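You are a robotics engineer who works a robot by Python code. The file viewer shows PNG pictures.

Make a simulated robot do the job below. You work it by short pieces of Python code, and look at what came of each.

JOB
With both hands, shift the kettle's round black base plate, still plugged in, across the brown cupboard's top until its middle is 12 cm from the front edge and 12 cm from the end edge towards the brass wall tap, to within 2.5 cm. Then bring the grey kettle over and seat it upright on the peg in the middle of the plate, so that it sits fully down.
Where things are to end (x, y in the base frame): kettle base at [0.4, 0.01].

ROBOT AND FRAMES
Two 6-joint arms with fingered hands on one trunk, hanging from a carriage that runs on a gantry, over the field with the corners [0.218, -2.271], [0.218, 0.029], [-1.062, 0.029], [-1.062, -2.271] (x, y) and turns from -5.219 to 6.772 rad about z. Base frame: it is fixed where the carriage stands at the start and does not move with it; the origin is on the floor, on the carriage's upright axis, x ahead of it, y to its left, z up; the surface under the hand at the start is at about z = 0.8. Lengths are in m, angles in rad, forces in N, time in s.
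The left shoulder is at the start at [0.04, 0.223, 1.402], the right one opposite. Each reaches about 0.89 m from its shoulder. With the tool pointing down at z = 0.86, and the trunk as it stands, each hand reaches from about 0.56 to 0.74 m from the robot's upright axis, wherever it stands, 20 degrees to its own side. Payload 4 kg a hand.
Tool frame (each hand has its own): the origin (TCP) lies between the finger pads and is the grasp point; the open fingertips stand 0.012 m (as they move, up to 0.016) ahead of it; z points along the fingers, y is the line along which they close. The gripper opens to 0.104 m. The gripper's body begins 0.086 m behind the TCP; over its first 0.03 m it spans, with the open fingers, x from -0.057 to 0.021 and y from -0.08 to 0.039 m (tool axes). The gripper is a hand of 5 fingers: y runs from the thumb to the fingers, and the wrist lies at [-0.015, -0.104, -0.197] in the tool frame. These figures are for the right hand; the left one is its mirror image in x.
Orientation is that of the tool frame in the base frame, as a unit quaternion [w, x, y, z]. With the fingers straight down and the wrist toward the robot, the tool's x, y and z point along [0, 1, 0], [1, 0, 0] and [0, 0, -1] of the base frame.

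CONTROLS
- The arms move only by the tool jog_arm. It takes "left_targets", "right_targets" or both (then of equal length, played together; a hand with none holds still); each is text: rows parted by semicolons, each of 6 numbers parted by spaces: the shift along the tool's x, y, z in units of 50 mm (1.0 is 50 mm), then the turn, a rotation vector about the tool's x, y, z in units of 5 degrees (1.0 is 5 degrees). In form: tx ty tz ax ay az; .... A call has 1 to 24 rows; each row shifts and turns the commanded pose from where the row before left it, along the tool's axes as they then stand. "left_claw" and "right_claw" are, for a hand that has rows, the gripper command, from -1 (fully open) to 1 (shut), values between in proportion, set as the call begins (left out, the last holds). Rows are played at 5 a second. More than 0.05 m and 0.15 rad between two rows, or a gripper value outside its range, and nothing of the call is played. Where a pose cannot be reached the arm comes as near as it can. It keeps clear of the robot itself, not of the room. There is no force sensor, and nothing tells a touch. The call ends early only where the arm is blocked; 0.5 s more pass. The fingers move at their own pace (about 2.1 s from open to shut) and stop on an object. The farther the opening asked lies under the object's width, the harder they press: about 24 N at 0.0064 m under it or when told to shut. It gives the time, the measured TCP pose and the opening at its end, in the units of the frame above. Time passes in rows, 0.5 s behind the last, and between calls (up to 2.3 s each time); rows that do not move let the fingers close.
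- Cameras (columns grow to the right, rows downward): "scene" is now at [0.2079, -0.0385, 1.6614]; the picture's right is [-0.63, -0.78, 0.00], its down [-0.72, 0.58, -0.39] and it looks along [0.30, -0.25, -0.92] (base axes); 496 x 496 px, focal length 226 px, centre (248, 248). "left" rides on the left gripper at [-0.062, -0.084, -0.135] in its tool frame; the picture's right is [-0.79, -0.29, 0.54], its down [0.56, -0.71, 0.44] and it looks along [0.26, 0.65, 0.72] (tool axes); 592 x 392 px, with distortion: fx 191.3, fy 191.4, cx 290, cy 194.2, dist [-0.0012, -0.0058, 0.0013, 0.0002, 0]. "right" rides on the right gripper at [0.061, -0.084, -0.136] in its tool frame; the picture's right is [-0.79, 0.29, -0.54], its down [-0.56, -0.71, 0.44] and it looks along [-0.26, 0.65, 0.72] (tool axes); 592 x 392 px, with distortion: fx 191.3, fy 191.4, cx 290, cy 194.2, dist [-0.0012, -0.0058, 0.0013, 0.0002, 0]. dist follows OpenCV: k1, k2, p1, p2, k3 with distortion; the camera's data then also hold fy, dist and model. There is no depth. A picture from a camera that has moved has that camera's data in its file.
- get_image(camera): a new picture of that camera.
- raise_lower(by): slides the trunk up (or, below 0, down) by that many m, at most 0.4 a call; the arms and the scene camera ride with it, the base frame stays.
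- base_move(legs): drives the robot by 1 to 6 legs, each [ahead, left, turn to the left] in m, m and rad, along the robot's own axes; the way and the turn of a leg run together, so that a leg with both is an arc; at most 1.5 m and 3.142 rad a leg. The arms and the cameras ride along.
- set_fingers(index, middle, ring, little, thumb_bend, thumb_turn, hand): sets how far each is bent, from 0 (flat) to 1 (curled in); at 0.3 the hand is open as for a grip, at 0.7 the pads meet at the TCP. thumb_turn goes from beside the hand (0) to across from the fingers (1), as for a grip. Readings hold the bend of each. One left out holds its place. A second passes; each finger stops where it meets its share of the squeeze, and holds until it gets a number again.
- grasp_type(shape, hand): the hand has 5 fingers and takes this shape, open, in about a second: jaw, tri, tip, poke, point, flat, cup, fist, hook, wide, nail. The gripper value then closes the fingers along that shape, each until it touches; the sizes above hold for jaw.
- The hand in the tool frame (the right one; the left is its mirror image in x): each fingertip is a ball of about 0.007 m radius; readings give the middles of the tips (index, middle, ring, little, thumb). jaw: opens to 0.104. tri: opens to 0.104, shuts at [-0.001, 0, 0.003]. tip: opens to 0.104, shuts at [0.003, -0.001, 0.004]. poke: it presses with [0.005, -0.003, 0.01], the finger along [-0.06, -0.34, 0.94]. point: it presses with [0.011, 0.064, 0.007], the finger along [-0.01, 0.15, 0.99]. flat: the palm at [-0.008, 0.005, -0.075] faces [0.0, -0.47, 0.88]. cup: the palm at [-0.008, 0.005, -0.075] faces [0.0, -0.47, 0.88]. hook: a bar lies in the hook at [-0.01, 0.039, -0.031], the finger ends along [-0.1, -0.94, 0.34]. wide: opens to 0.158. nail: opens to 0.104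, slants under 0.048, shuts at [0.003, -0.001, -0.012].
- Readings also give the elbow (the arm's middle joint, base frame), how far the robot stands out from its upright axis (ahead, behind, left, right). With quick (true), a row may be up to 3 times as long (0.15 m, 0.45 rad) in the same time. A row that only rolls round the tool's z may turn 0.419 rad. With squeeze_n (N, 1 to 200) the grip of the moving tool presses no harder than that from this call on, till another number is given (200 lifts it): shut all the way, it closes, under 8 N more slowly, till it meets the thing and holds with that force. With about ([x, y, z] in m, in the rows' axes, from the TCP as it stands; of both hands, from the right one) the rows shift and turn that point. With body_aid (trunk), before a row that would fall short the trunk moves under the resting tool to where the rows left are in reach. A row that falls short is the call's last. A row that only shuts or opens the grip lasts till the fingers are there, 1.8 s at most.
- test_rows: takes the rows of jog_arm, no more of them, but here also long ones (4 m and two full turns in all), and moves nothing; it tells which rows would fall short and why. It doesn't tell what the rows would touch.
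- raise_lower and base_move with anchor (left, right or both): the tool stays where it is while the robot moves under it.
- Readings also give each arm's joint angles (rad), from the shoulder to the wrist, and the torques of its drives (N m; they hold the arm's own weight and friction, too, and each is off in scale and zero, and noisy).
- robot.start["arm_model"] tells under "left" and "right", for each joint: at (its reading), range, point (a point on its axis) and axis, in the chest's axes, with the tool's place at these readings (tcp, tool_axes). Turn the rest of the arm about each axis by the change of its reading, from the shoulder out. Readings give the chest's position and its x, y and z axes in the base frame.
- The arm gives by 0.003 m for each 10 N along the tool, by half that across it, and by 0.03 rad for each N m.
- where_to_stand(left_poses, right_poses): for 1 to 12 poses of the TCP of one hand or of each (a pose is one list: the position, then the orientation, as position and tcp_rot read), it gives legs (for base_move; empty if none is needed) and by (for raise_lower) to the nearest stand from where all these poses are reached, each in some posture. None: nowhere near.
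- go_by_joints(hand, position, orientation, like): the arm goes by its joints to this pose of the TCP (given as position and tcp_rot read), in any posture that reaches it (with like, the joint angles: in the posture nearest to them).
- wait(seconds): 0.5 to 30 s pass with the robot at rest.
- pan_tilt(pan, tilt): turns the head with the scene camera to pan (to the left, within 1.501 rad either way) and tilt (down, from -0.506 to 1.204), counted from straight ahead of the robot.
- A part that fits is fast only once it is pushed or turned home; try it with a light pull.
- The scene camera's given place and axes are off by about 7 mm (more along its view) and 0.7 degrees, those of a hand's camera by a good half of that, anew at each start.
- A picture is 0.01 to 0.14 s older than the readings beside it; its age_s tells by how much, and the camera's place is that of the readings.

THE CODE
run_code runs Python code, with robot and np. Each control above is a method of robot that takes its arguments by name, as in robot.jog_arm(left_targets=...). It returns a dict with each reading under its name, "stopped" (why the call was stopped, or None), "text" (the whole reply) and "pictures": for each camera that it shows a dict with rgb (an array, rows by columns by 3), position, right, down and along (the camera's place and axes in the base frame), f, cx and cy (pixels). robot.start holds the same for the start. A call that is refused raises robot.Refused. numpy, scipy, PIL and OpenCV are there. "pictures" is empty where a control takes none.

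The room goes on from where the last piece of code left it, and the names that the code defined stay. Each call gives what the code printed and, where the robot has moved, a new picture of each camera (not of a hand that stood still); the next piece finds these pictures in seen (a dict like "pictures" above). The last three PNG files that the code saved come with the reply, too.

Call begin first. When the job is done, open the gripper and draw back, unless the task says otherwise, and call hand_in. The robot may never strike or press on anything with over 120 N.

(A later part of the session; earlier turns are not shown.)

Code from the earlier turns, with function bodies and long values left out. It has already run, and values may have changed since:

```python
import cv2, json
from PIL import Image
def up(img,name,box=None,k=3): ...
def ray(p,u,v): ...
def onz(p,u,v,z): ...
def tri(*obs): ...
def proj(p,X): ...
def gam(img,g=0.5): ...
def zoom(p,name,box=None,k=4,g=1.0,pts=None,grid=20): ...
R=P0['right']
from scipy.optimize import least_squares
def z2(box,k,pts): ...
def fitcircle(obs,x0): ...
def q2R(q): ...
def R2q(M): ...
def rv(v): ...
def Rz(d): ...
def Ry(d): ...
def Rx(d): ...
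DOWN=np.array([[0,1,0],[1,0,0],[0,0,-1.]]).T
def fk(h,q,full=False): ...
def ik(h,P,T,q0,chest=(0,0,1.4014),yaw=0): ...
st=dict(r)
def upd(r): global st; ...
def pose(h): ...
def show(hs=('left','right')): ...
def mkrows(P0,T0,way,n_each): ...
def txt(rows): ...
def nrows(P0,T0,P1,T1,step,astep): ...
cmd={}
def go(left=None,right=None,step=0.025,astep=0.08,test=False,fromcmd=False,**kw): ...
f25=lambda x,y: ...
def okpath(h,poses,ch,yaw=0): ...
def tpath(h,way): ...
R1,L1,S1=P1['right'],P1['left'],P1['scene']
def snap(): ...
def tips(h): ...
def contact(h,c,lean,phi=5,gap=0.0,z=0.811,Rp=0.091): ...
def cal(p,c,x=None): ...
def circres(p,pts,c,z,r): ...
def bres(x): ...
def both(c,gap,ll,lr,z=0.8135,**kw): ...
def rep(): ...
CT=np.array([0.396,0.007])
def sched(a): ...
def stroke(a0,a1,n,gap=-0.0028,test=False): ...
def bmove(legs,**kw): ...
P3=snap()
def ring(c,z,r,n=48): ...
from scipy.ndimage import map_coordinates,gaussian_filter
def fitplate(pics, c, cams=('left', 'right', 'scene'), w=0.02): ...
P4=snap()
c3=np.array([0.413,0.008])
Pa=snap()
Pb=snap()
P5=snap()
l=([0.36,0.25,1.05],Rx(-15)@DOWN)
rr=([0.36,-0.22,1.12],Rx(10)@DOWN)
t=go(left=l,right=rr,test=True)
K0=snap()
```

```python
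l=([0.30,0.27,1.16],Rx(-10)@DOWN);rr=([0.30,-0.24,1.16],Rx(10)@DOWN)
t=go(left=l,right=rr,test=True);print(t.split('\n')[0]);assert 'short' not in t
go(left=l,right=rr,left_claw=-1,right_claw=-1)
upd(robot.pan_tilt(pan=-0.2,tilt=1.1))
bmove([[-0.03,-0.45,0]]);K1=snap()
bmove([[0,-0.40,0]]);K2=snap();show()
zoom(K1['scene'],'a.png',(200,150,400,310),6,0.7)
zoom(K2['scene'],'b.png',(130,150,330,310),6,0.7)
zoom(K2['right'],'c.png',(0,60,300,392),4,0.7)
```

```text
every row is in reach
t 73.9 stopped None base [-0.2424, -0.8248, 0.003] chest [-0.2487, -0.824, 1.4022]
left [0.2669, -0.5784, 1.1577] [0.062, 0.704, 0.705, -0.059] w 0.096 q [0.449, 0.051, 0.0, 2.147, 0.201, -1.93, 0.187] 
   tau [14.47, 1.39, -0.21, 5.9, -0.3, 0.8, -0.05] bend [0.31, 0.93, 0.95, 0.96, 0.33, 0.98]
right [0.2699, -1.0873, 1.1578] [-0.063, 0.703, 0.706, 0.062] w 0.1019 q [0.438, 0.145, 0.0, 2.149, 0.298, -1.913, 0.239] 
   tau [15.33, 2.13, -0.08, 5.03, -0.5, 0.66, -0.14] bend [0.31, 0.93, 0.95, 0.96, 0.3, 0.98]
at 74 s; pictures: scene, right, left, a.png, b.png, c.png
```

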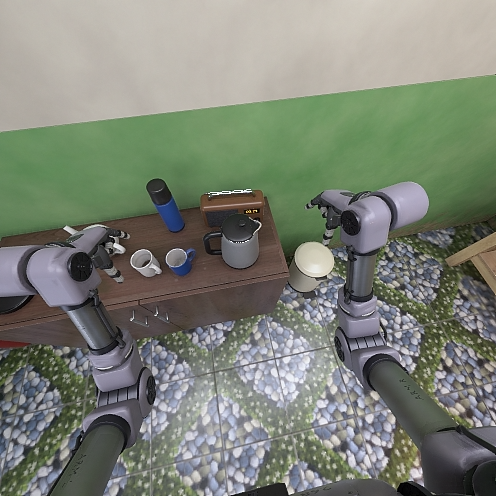

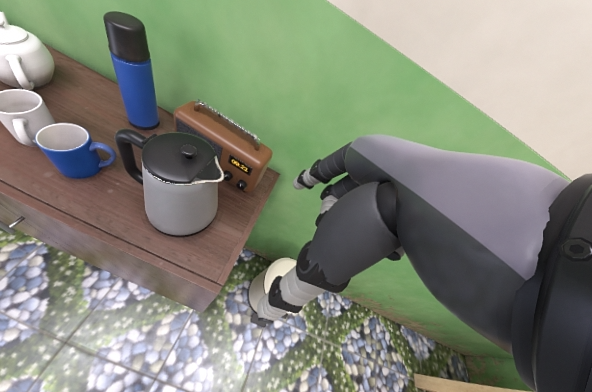

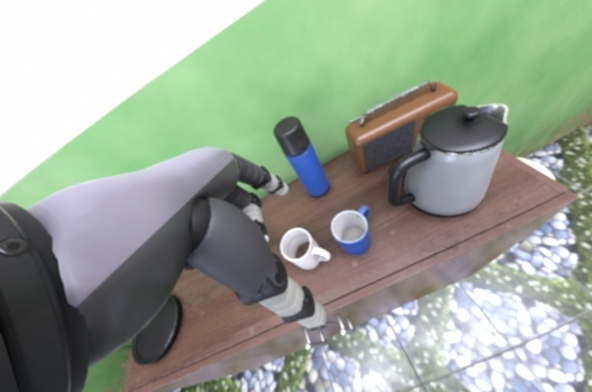

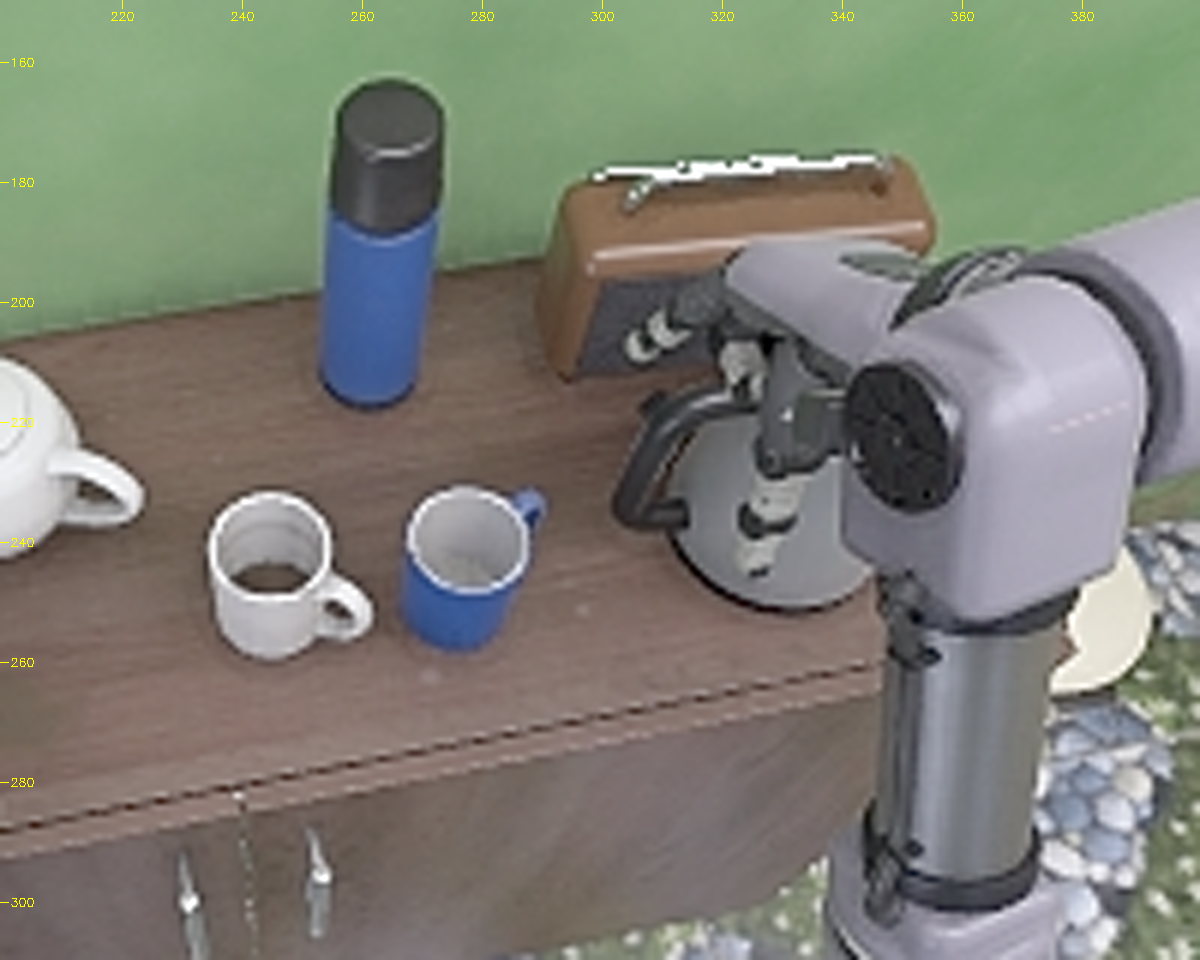

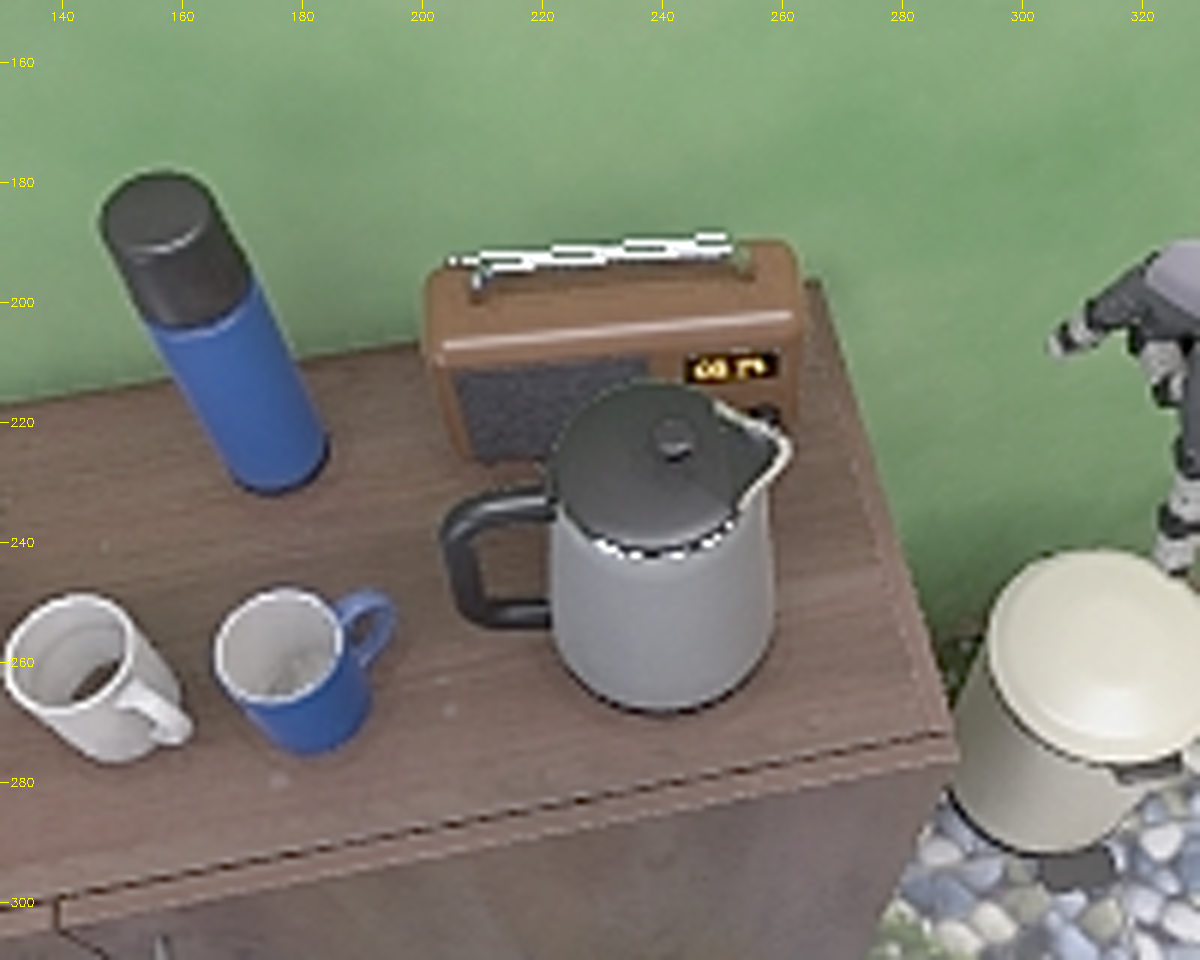

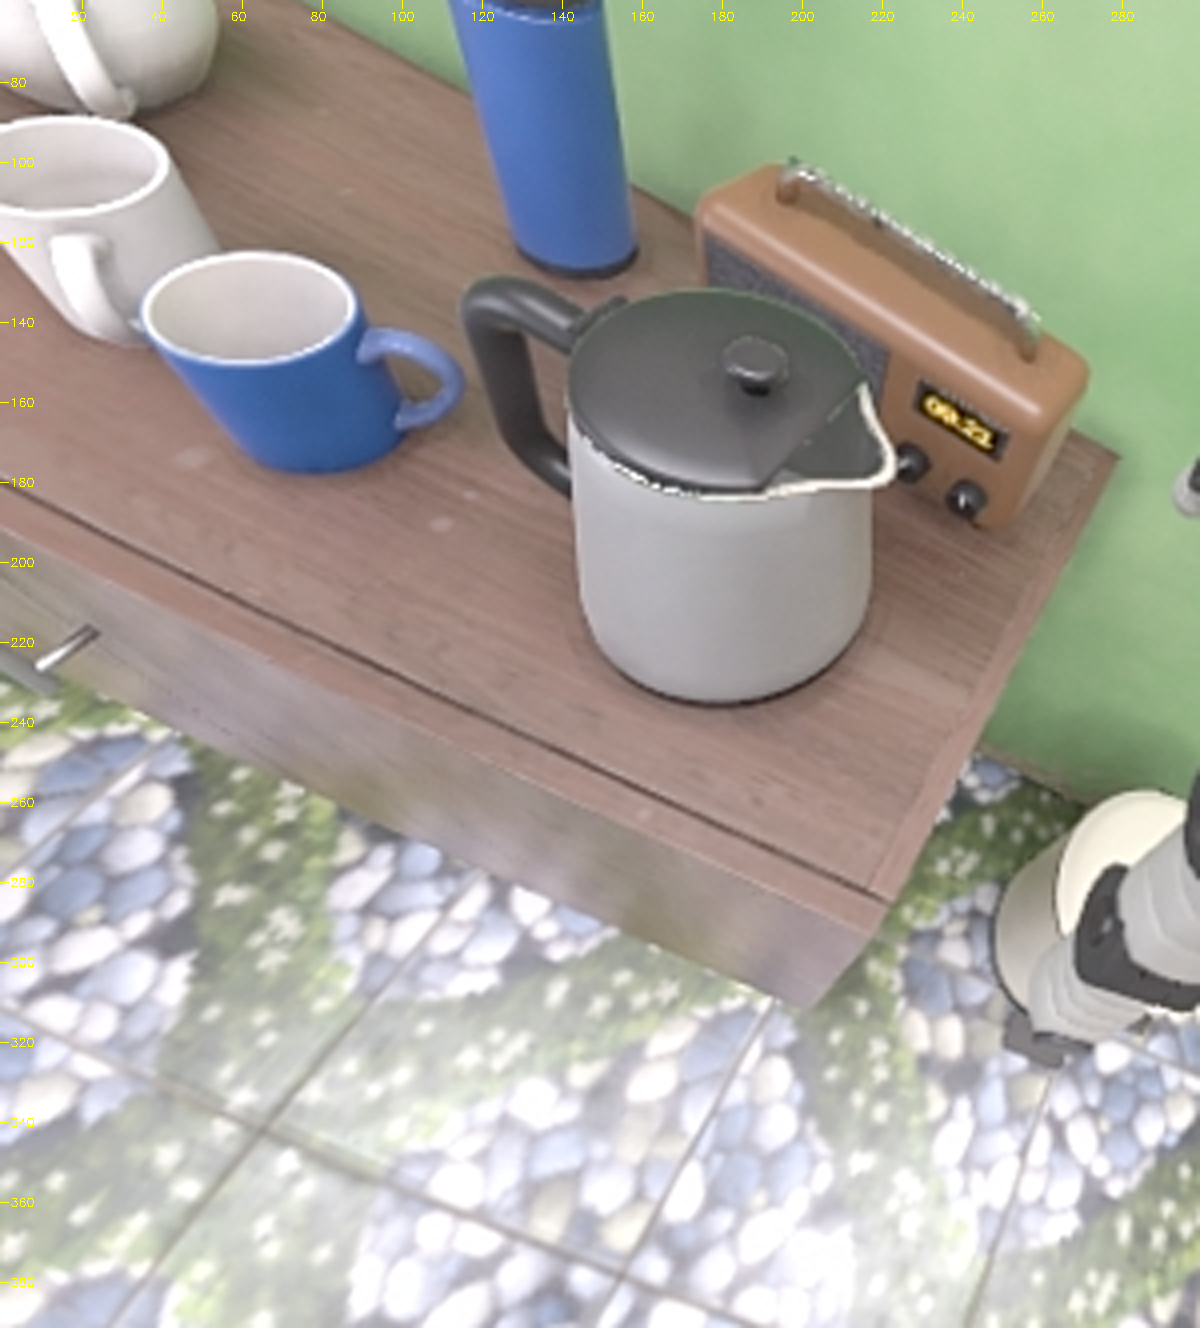

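```python
KS,KL,KR=cal(K2['scene'],'scene'),cal(K2['left'],'left'),cal(K2['right'],'right')
zoom(KL,'a.png',(320,80,520,265),6,0.6,grid=10)
zoom(KR,'b.png',(90,115,240,245),8,0.6,grid=10)
zoom(cal(K1['right'],'right'),'c.png',None,2.5,0.7,grid=40)
```

```text
at 74 s; pictures: a.png, b.png, c.png
```

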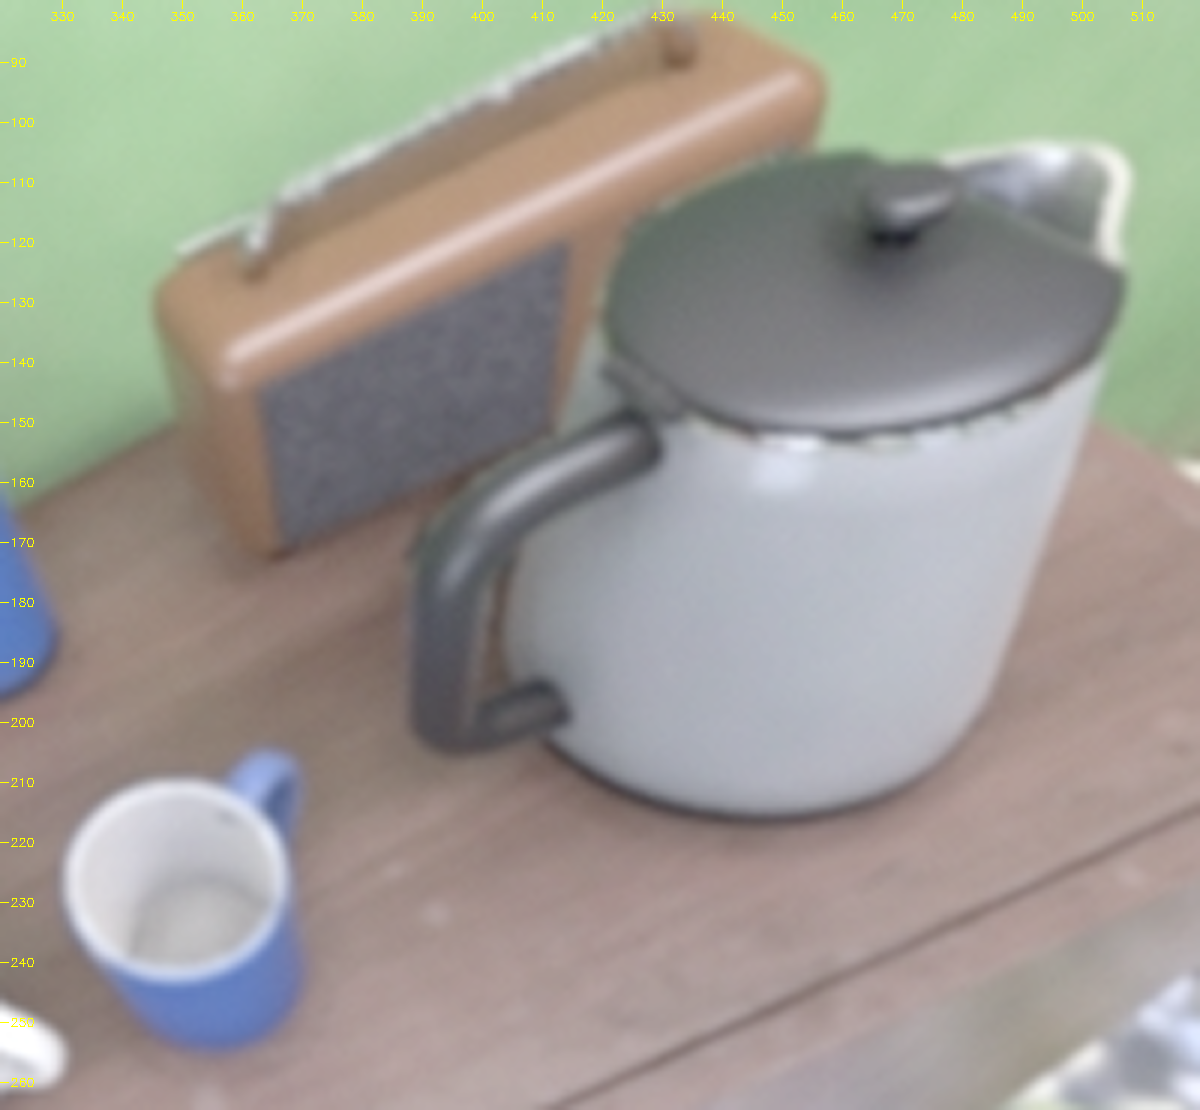

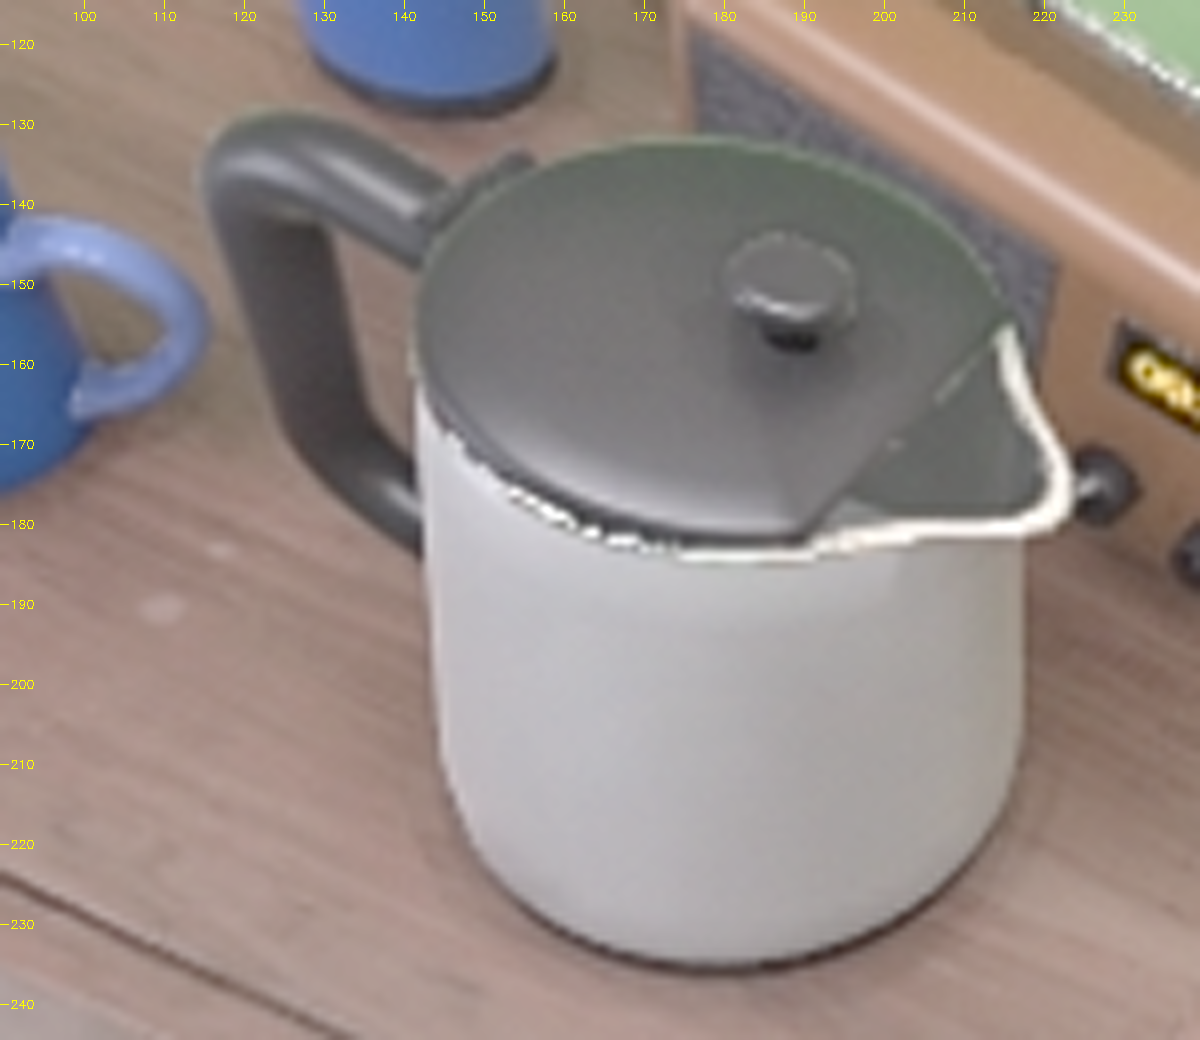

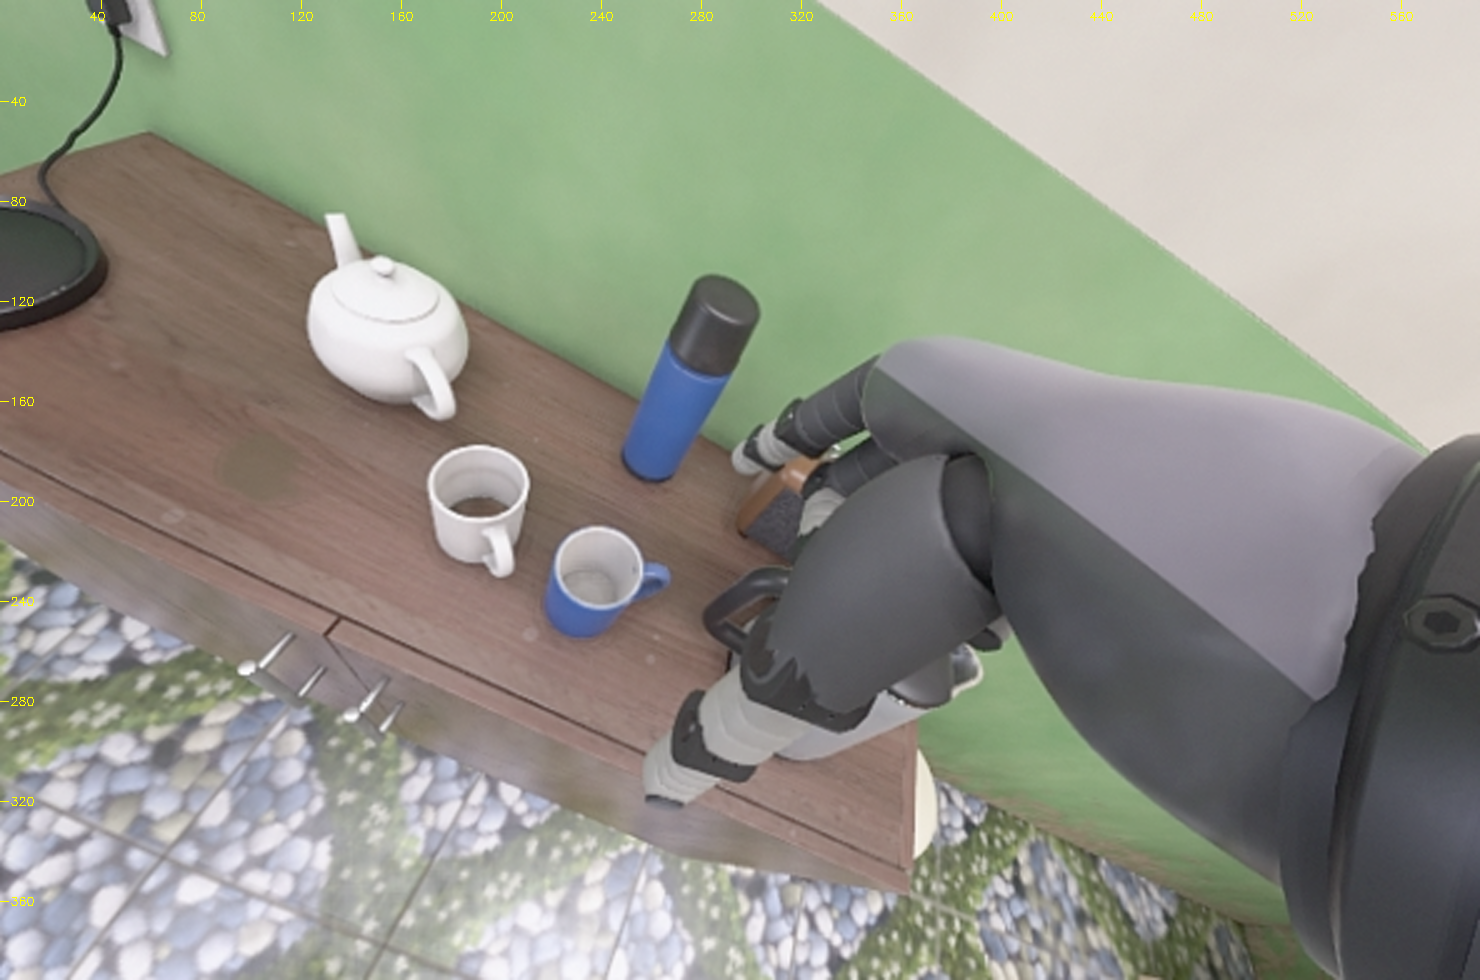

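```python
zl=lambda pts:z2((320,80),6,pts);zr=lambda pts:z2((90,115),8,pts);zs=lambda pts:z2((130,150),6,pts)
K1S=cal(K1['scene'],'scene');zs1=lambda pts:z2((200,150),6,pts);K0S=cal(K0['scene'],'scene');zs0=lambda pts:z2((200,140),6,pts)
print('knob',tri((KL,*zl([(910,188)])[0]),(KR,*zr([(790,275)])[0]),(KS,*zs([(674,436)])[0])))
print('spout',tri((KL,*zl([(1118,158)])[0]),(KR,*zr([(1060,510)])[0]),(KS,*zs([(788,450)])[0])))
def fitc(obs,x0,fixz=None):
    def f(x): return np.concatenate([circres(p,pts,x[:2],x[2] if fixz is None else fixz,x[3]) for p,pts in obs])
    o=least_squares(f,x0,x_scale=0.01);return o.x.round(4),np.std(o.fun).round(2)
foot=[(KL,zl([(545,740),(620,795),(700,818),(770,823),(860,808),(930,770)])),(KR,zr([(520,925),(610,960),(720,974),(830,955),(920,908)])),(KS,zs([(580,680),(620,705),(670,714),(720,698)])),(K1S,zs1([(672,545),(705,585),(760,610),(815,608)]))]
print('foot',fitc(foot,[.4,-.87,.801,.075],0.801),fitc(foot,[.4,-.87,.801,.075]))
lid=[(KL,zl([(604,320),(630,235),(720,178),(820,152),(1126,290),(1090,365),(980,412),(830,434),(690,412)])),(KR,zr([(416,320),(460,215),(560,158),(700,137),(850,165),(970,255),(450,415),(560,495),(700,540)])),(KS,zs([(548,475),(575,412),(650,380),(570,520),(650,548)]))]
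print('lid',fitc(lid,[.4,-.87,.98,.06]))
print('bluemug',fitc([(KL,zl([(63,880),(95,810),(175,778),(260,810),(290,885),(255,955),(170,982),(90,950)])),(KS,zs([(214,655),(235,605),(285,587),(335,610),(345,650),(280,705)])),(K1S,zs1([(405,545),(465,486),(530,540),(470,594)]))],[.39,-.62,.89,.04]))
print('blue handle',tri((KL,*zl([(275,760)])[0]),(KS,*zs([(385,600)])[0]),(K1S,*zs1([(537,497)])[0])))
print('lever end',tri((cal(S1,'scene'),*z2((380,170),7,[(560,568)])[0]),(K0S,*zs0([(500,455)])[0]),(K1S,*zs1([(648,400)])[0]),(cal(R,'right'),*f25(932,793))))
# handle centre line, intersect with vertical plane through kettle axis
hl=zl([(645,440),(570,465),(505,495),(460,545),(447,610),(444,680),(452,725),(500,718),(550,705)])
hr=zr([(430,225),(360,180),(300,155),(255,175),(280,260),(310,360),(340,450),(385,495),(420,520)])
hs=zs([(545,503),(500,508),(462,530),(462,570),(475,605),(505,614),(545,615)])
hs1=zs1([(750,403),(700,410),(665,432),(645,470),(628,505),(645,517),(685,514)])
kc=fitc(foot,[.4,-.87,.801,.075],0.801)[0][:2]
for ang in (88,94,100):
    d=Rz(ang)@[1,0,0];n=np.cross([0,0,1],d);print(ang)
    for p,pts in ((KL,hl),(KR,hr),(KS,hs),(K1S,hs1)):
        out=[]
        for u,v in pts:
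            o_,r_=ray(p,u,v);X=o_+r_*((np.r_[kc,0]-o_)@n)/(r_@n);out.append((round(float((X-np.r_[kc,0])@d),3),round(float(X[2]),3)))
        print('  ',out)
```

```text
knob (array([ 0.3973, -0.9021,  1.0274]), [0.0006, 0.0005, 0.0009])
spout (array([ 0.3945, -0.9693,  0.999 ]), [0.0004, 0.0015, 0.0011])
foot (array([ 0.3946, -0.8905,  0.7986,  0.0734]), np.float64(0.9)) (array([ 0.3956, -0.8897,  0.813 ,  0.0781]), np.float64(0.75))
lid (array([ 0.3977, -0.8892,  1.0029,  0.0585]), np.float64(0.43))
bluemug (array([ 0.3797, -0.6458,  0.8935,  0.041 ]), np.float64(0.29))
blue handle (array([ 0.4168, -0.7076,  0.8631]), [0.0021, 0.0025, 0.0005])
lever end (array([ 0.5022, -0.8253,  0.8241]), [0.0028, 0.0061, 0.0019, 0.0017])
88
   [(0.059, 0.98), (0.083, 0.986), (0.104, 0.987), (0.118, 0.973), (0.122, 0.941), (0.123, 0.897), (0.12, 0.861), (0.099, 0.849), (0.078, 0.841)]
   [(0.078, 0.98), (0.095, 0.982), (0.11, 0.979), (0.126, 0.962), (0.128, 0.932), (0.13, 0.892), (0.131, 0.852), (0.12, 0.84), (0.109, 0.836)]
   [(0.066, 0.979), (0.092, 0.98), (0.118, 0.961), (0.125, 0.912), (0.125, 0.863), (0.107, 0.844), (0.081, 0.834)]
   [(0.07, 0.972), (0.103, 0.972), (0.12, 0.952), (0.122, 0.908), (0.123, 0.863), (0.106, 0.842), (0.076, 0.838)]
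94
   [(0.066, 0.991), (0.092, 1.0), (0.113, 1.004), (0.128, 0.993), (0.132, 0.964), (0.133, 0.923), (0.129, 0.889), (0.109, 0.873), (0.087, 0.86)]
   [(0.07, 0.992), (0.084, 0.996), (0.097, 0.995), (0.11, 0.981), (0.112, 0.953), (0.113, 0.916), (0.114, 0.878), (0.105, 0.865), (0.096, 0.859)]
   [(0.066, 0.99), (0.091, 0.996), (0.116, 0.982), (0.123, 0.936), (0.123, 0.887), (0.106, 0.866), (0.081, 0.851)]
   [(0.078, 0.986), (0.112, 0.991), (0.13, 0.975), (0.133, 0.932), (0.134, 0.889), (0.116, 0.865), (0.083, 0.855)]
100
   [(0.076, 1.004), (0.104, 1.018), (0.126, 1.025), (0.141, 1.018), (0.145, 0.991), (0.146, 0.954), (0.142, 0.922), (0.121, 0.902), (0.098, 0.885)]
   [(0.064, 1.001), (0.076, 1.007), (0.088, 1.008), (0.099, 0.996), (0.1, 0.97), (0.102, 0.935), (0.102, 0.899), (0.094, 0.884), (0.087, 0.877)]
   [(0.066, 1.002), (0.092, 1.011), (0.115, 1.002), (0.123, 0.958), (0.122, 0.912), (0.106, 0.887), (0.081, 0.867)]
   [(0.088, 1.002), (0.125, 1.014), (0.145, 1.002), (0.147, 0.962), (0.148, 0.92), (0.129, 0.893), (0.094, 0.875)]
at 74 s; pictures: none, as the robot has not moved
```

```python
def Tside(th,pitch=0):
    t=np.radians(th);y=np.array([np.cos(t),np.sin(t),0]);z=np.array([np.sin(t),-np.cos(t),0]);return np.array([np.cross(y,z),y,z]).T
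T20=Tside(20);print(T20)
Bar=np.array([0.396,-0.7665,0.95])
Pg=Bar-T20@np.array([0,0.018,-0.045]);print(Pg)
q,e=ik('left',Pg,T20,st['left_joint angles'],st['chest position']);print(q,e,fk('left',q,True)[2]+st['chest position'],fk('left',q,True)[3])
l=([0.22,-0.72,1.12],T20)
t=go(left=l,test=True);print(t);print(tpath('left',[l,(Pg,T20)]))
if 'short' not in t:
    go(left=l);show(['left'])
    upd(robot.pan_tilt(pan=0,tilt=1.2))
    upd(robot.grasp_type(shape='hook',hand='left'));print(st['left_bend'],st['left_fingertips'],st['left_grip_width'])
    H0=snap();p=cal(H0['scene'],'scene');u,v=proj(p,pose('left')[0])[0]
    zoom(p,'a.png',(u-80,v-45,u+30,v+75),9,0.7,pts=tips('left'))
```

```text
[[ 0.      0.9397  0.342 ]
 [ 0.      0.342  -0.9397]
 [-1.      0.      0.    ]]
[ 0.3945 -0.8149  0.95  ]
[ 0.404  -0.0717  0.      0.9073  1.9132 -0.5843 -0.4809] 1.0035512322463614e-09 [[-0.2087 -0.6716  1.4022]
 [-0.2087 -0.601   1.4022]
 [-0.1682 -0.6084  1.3076]
 [-0.046  -0.6257  1.0985]
 [ 0.0418 -0.6317  1.0441]
 [ 0.2288 -0.6652  0.935 ]
 [ 0.2749 -0.6952  0.935 ]] [[ 0.     -1.      0.    ]
 [ 0.9194  0.      0.3931]
 [ 0.      0.      0.    ]
 [-0.0282 -0.9974  0.066 ]
 [-0.9659  0.0442  0.2551]
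 [ 0.252   0.3881  0.8865]
 [-0.8387  0.5446  0.    ]]
every row is in reach
left fingertips at the last pose, as now bent (base frame): [[0.275, -0.703, 1.132], [0.201, -0.677, 1.111], [0.195, -0.67, 1.095], [0.191, -0.665, 1.079], [0.166, -0.742, 1.121]]
every row is in reach
t 80.3 stopped None base [-0.2502, -0.8222, 0.004] chest [-0.2491, -0.8251, 1.4017]
left [0.2219, -0.7192, 1.1208] [0.58, 0.405, 0.578, -0.406] w 0.096 q [-0.241, -0.002, 0.0, 2.217, 1.03, -0.691, 0.667] 
   tau [5.96, -0.17, -0.58, 8.73, 0.12, 0.78, -0.04] bend [0.31, 0.93, 0.95, 0.96, 0.33, 0.98]
[0.59, 0.51, 0.53, 0.62, 0.76, 0.13] [[-0.0085, 0.0335, -0.0161], [0.0098, 0.038, -0.0103], [0.0291, 0.0356, -0.0127], [0.0486, 0.0249, -0.0272], [-0.0495, 0.0493, -0.0417]] 0.04
at 83 s; pictures: scene, left, a.png
```

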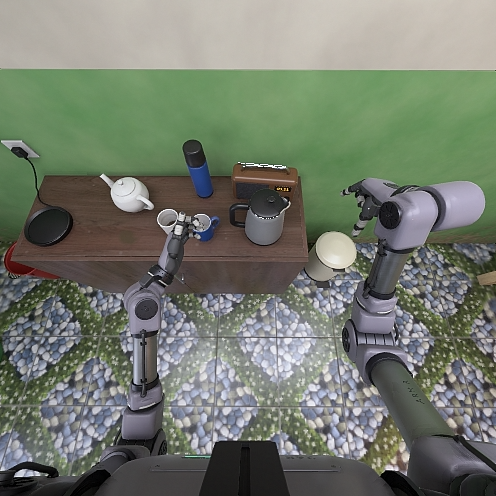

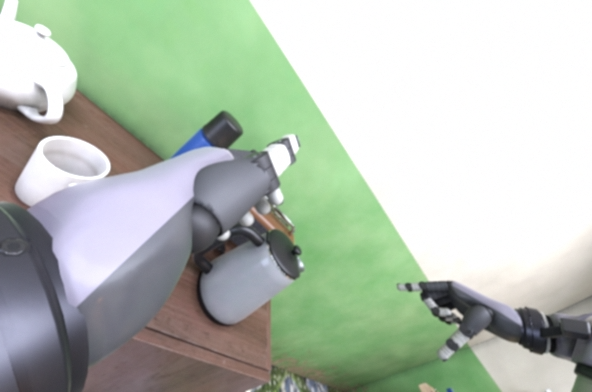

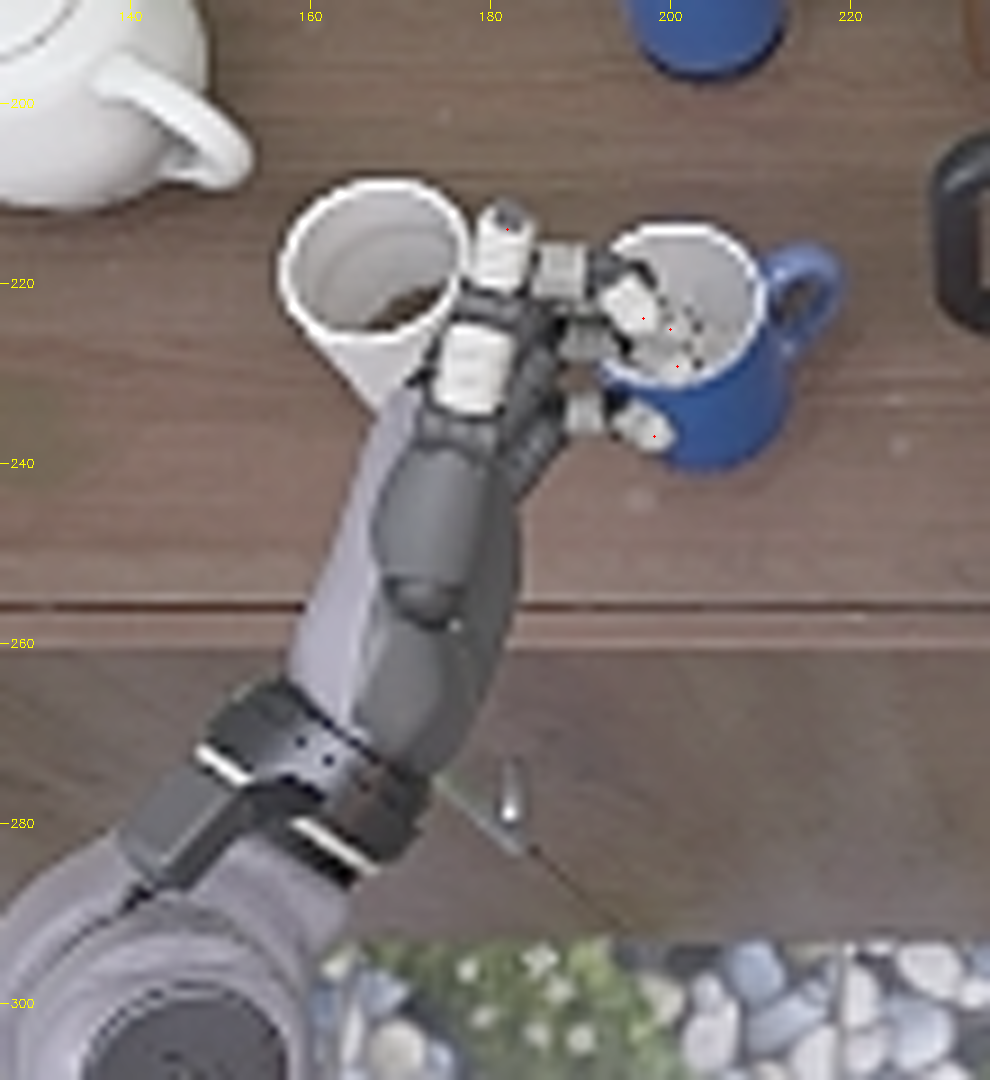

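```python
def claw(h,v,n=1,**kw):
    return upd(robot.jog_arm(**{h+'_targets':'; '.join(['0 0 0 0 0 0']*n),h+'_claw':v},**kw))
def handpic():
    p=cal(robot.get_image(camera='scene')['pictures']['scene'],'scene');u,v=proj(p,pose('left')[0])[0].astype(int)
    return cv2.resize(gam(p['rgb'][v-35:v+45,u-45:u+25],0.7),None,fx=6,fy=6,interpolation=cv2.INTER_CUBIC)
ims=[]
for v in (-0.5,0,0.5,1):
    claw('left',v,3);print(v,st['left_bend'],st['left_fingertips'],st['left_grip_width']);ims.append(handpic())
for b in (0.1,0.3,0.5,0.7,0.85,1.0):
    upd(robot.set_fingers(index=b,middle=b,ring=b,little=b,hand='left'));upd(robot.wait(seconds=0.6));print(b,st['left_bend'],st['left_fingertips'])
    if b in (0.3,0.5,0.85,1.0): ims.append(handpic())
Image.fromarray(np.vstack([np.hstack(ims[:4]),np.hstack(ims[4:])])).save('a.png')
```

```text
-0.5 [0.74, 0.71, 0.72, 0.75, 0.75, 0.13] [[-0.0076, 0.0203, -0.0247], [0.0101, 0.023, -0.0179], [0.0279, 0.0179, -0.0227], [0.045, 0.0112, -0.0371], [-0.0495, 0.0493, -0.0417]] 0.0302
0 [0.81, 0.79, 0.79, 0.82, 0.77, 0.13] [[-0.0081, 0.0113, -0.0326], [0.0104, 0.0129, -0.028], [0.0266, 0.0078, -0.0327], [0.0452, 0.0034, -0.0449], [-0.0495, 0.0493, -0.0417]] 0.0202
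0.5 [0.88, 0.86, 0.87, 0.89, 0.75, 0.14] [[-0.0073, 0.0061, -0.0435], [0.0098, 0.0061, -0.04], [0.0266, 0.0027, -0.046], [0.0438, 0.0002, -0.0552], [-0.0495, 0.0493, -0.0417]] 0.0102
1 [0.99, 0.98, 0.97, 0.95, 0.81, 0.14] [[-0.0084, 0.0044, -0.0574], [0.0096, 0.0041, -0.0553], [0.0272, 0.0009, -0.0592], [0.0441, 0.0002, -0.062], [-0.0402, 0.052, -0.0434]] 0.0009
0.1 [0.78, 0.74, 0.74, 0.75, 0.81, 0.14] [[-0.0076, 0.0141, -0.0291], [0.0106, 0.0198, -0.0221], [0.0274, 0.0148, -0.0266], [0.0462, 0.0113, -0.0382], [-0.0402, 0.052, -0.0434]]
0.3 [0.72, 0.43, 0.51, 0.67, 0.81, 0.14] [[-0.0074, 0.0144, -0.0095], [0.0103, 0.0441, -0.0014], [0.0291, 0.0347, -0.0059], [0.0468, 0.0174, -0.0212], [-0.0402, 0.052, -0.0434]]
0.5 [0.51, 0.5, 0.5, 0.52, 0.83, 0.14] [[-0.0078, 0.0317, 0.0033], [0.0101, 0.0333, 0.004], [0.0293, 0.0331, -0.0002], [0.0505, 0.0319, -0.0123], [-0.0388, 0.0529, -0.0431]]
0.7 [0.7, 0.7, 0.7, 0.7, 0.81, 0.14] [[-0.0063, 0.0068, 0.0037], [0.0099, 0.0073, 0.0037], [0.0263, 0.0079, -0.0005], [0.0447, 0.009, -0.0118], [-0.0388, 0.0529, -0.0431]]
0.85 [0.8, 0.83, 0.82, 0.82, 0.81, 0.14] [[-0.0049, -0.0125, -0.0136], [0.0101, -0.0133, -0.0211], [0.025, -0.016, -0.0245], [0.0416, -0.0144, -0.0302], [-0.0388, 0.0529, -0.0431]]
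1.0 [0.91, 0.97, 0.96, 0.94, 0.81, 0.14] [[-0.0047, -0.017, -0.0399], [0.0095, -0.0121, -0.0528], [0.0253, -0.0171, -0.0563], [0.0398, -0.0196, -0.0562], [-0.0388, 0.0529, -0.0431]]
at 101 s; pictures: scene, left, a.png
```

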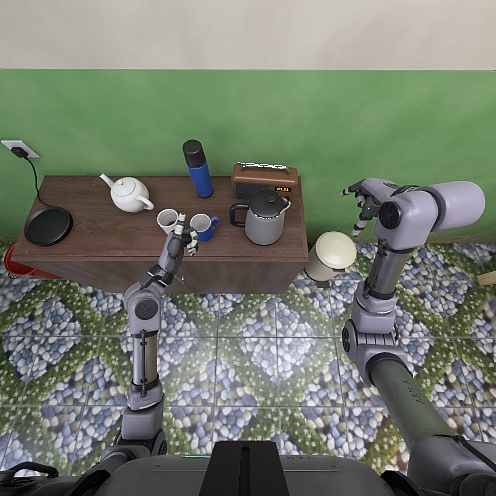

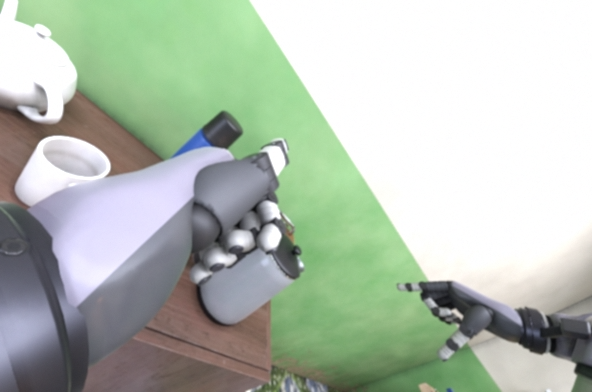

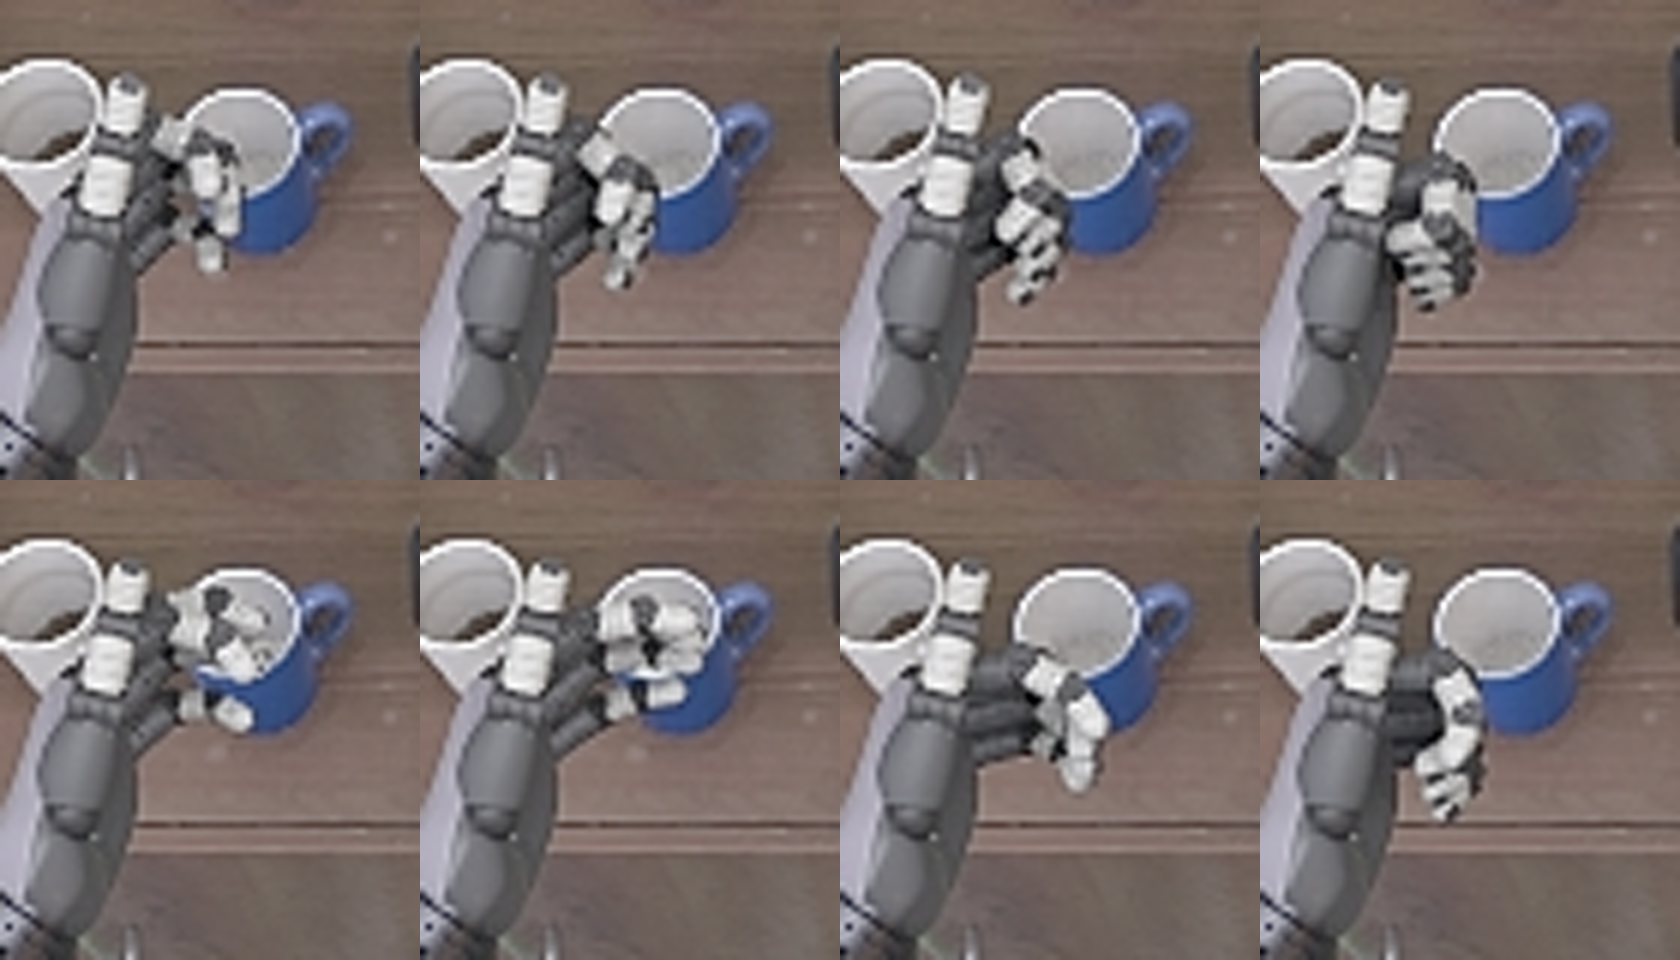

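```python
upd(robot.grasp_type(shape='hook',hand='left'));claw('left',-1,6);print(st['left_bend'],st['left_fingertips'])
TG=Tside(5)
def hookpose(by,bz,z,T=None):
    T=TG if T is None else T
    return (np.array([Bar[0],Bar[1],z])-T@np.array([0,by,bz]),T)
l=hookpose(-0.004,-0.040,1.06);rr=([0.20,-1.0,1.02],Ry(-25)@Rx(10)@DOWN)
t=go(left=l,right=rr,test=True);print(t);print(tpath('left',[l,hookpose(-0.004,-0.04,0.955),hookpose(0.028,-0.04,0.953)]))
if 'short' not in t:
    go(left=l,right=rr,step=0.02);show()
    K3=snap()
    p=cal(K3['right'],'right');u,v=proj(p,Bar)[0];zoom(p,'a.png',(u-70,v-110,u+130,v+100),6,0.6,grid=10)
    p=cal(K3['left'],'left');u,v=proj(p,Bar)[0];zoom(p,'b.png',(u-90,v-110,u+130,v+110),5,0.6,grid=10);print(u,v)
```

```text
[0.59, 0.53, 0.58, 0.68, 0.74, 0.13] [[-0.0087, 0.0329, -0.0164], [0.0099, 0.0369, -0.0099], [0.0288, 0.031, -0.0159], [0.0479, 0.0205, -0.0291], [-0.0495, 0.0484, -0.0421]]
right hand would fall short: row 7, 8, 9 (row 7: the arm would meet the robot's body; short by 0.015 m and 0.035 rad; another posture of the arm reaches the last pose; with body_aid the robot looks for a place from which the rows are in reach)
left fingertips at the last pose, as now bent (base frame): [[0.433, -0.787, 1.069], [0.438, -0.793, 1.05], [0.432, -0.788, 1.031], [0.42, -0.775, 1.012], [0.446, -0.761, 1.11]]
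right fingertips at the last pose, as now bent (base frame): [[0.251, -0.988, 1.042], [0.177, -1.017, 1.059], [0.172, -1.035, 1.062], [0.168, -1.052, 1.065], [0.146, -0.999, 0.993]]
left hand would fall short: row 2 (row 2: the arm is stretched; short by 0.009 m and 0.0 rad; another posture of the arm reaches the last pose; with body_aid the robot looks for a place from which the rows are in reach)
at 104 s; pictures: scene, left
```

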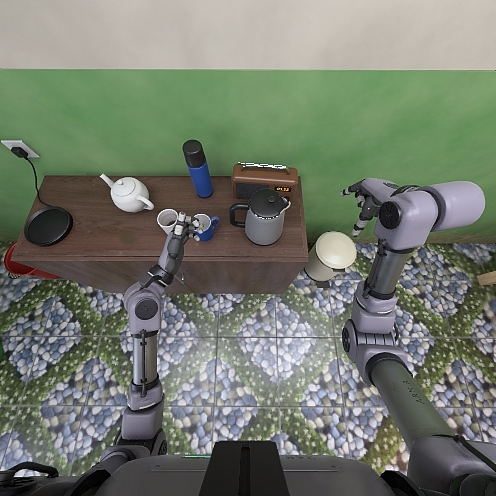

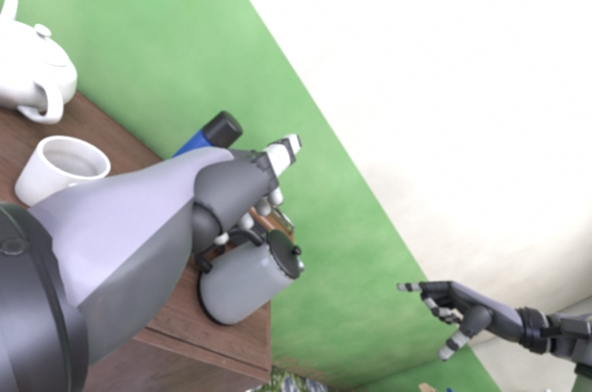

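```python
for ch in [(-0.17,-0.88,1.40),(-0.12,-0.88,1.40),(-0.17,-0.88,1.34),(-0.12,-0.88,1.34),(-0.2,-0.88,1.30),(-0.15,-0.92,1.36)]:
    print(ch)
    for P,T in (hookpose(-0.004,-0.04,0.955),hookpose(0.028,-0.04,1.10),hookpose(0.028,-0.04,0.97,Rx(-12)@TG)):
        q,e=ik('left',P,T,[0.3,0,0,1.2,1.8,-0.6,-0.3],ch);print('   ',q.round(2),round(e,4))
```

```text
(-0.17, -0.88, 1.4)
    [ 0.27  0.09  0.    1.15  1.79 -0.89 -0.2 ] 0.0
    [ 0.09  0.06  0.    1.85  1.32 -0.88  0.47] 0.0
    [ 0.18  0.11  0.    1.2   2.02 -0.93 -0.22] 0.0
(-0.12, -0.88, 1.4)
    [ 0.1   0.1   0.    1.37  1.76 -0.86 -0.13] 0.0
    [-0.06  0.06  0.    2.01  1.31 -0.87  0.5 ] 0.0
    [ 0.02  0.12  0.    1.4   2.01 -0.9  -0.18] 0.0
(-0.17, -0.88, 1.34)
    [ 0.2   0.08  0.    1.44  1.59 -0.85  0.1 ] 0.0
    [ 0.12  0.04  0.    1.99  1.17 -0.94  0.68] 0.0
    [ 0.11  0.1   0.    1.51  1.84 -0.84  0.06] 0.0
(-0.12, -0.88, 1.34)
    [ 0.04  0.09  0.    1.63  1.57 -0.84  0.14] 0.0
    [-0.02  0.04  0.    2.15  1.16 -0.95  0.71] 0.0
    [-0.04  0.11  0.    1.68  1.84 -0.81  0.08] 0.0
(-0.2, -0.88, 1.3)
    [ 0.27  0.07  0.    1.47  1.49 -0.86  0.23] 0.0
    [ 0.24  0.02  0.    1.96  1.1  -0.99  0.78] 0.0
    [ 0.18  0.09  0.    1.55  1.72 -0.82  0.21] 0.0
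(-0.15, -0.92, 1.36)
    [ 0.16  0.19  0.    1.41  1.75 -0.87  0.01] 0.0
    [ 0.04  0.21  0.    2.    1.35 -0.85  0.63] 0.0
    [ 0.07  0.21  0.    1.46  2.01 -0.87 -0.04] 0.0
at 104 s; pictures: none, as the robot has not moved
```

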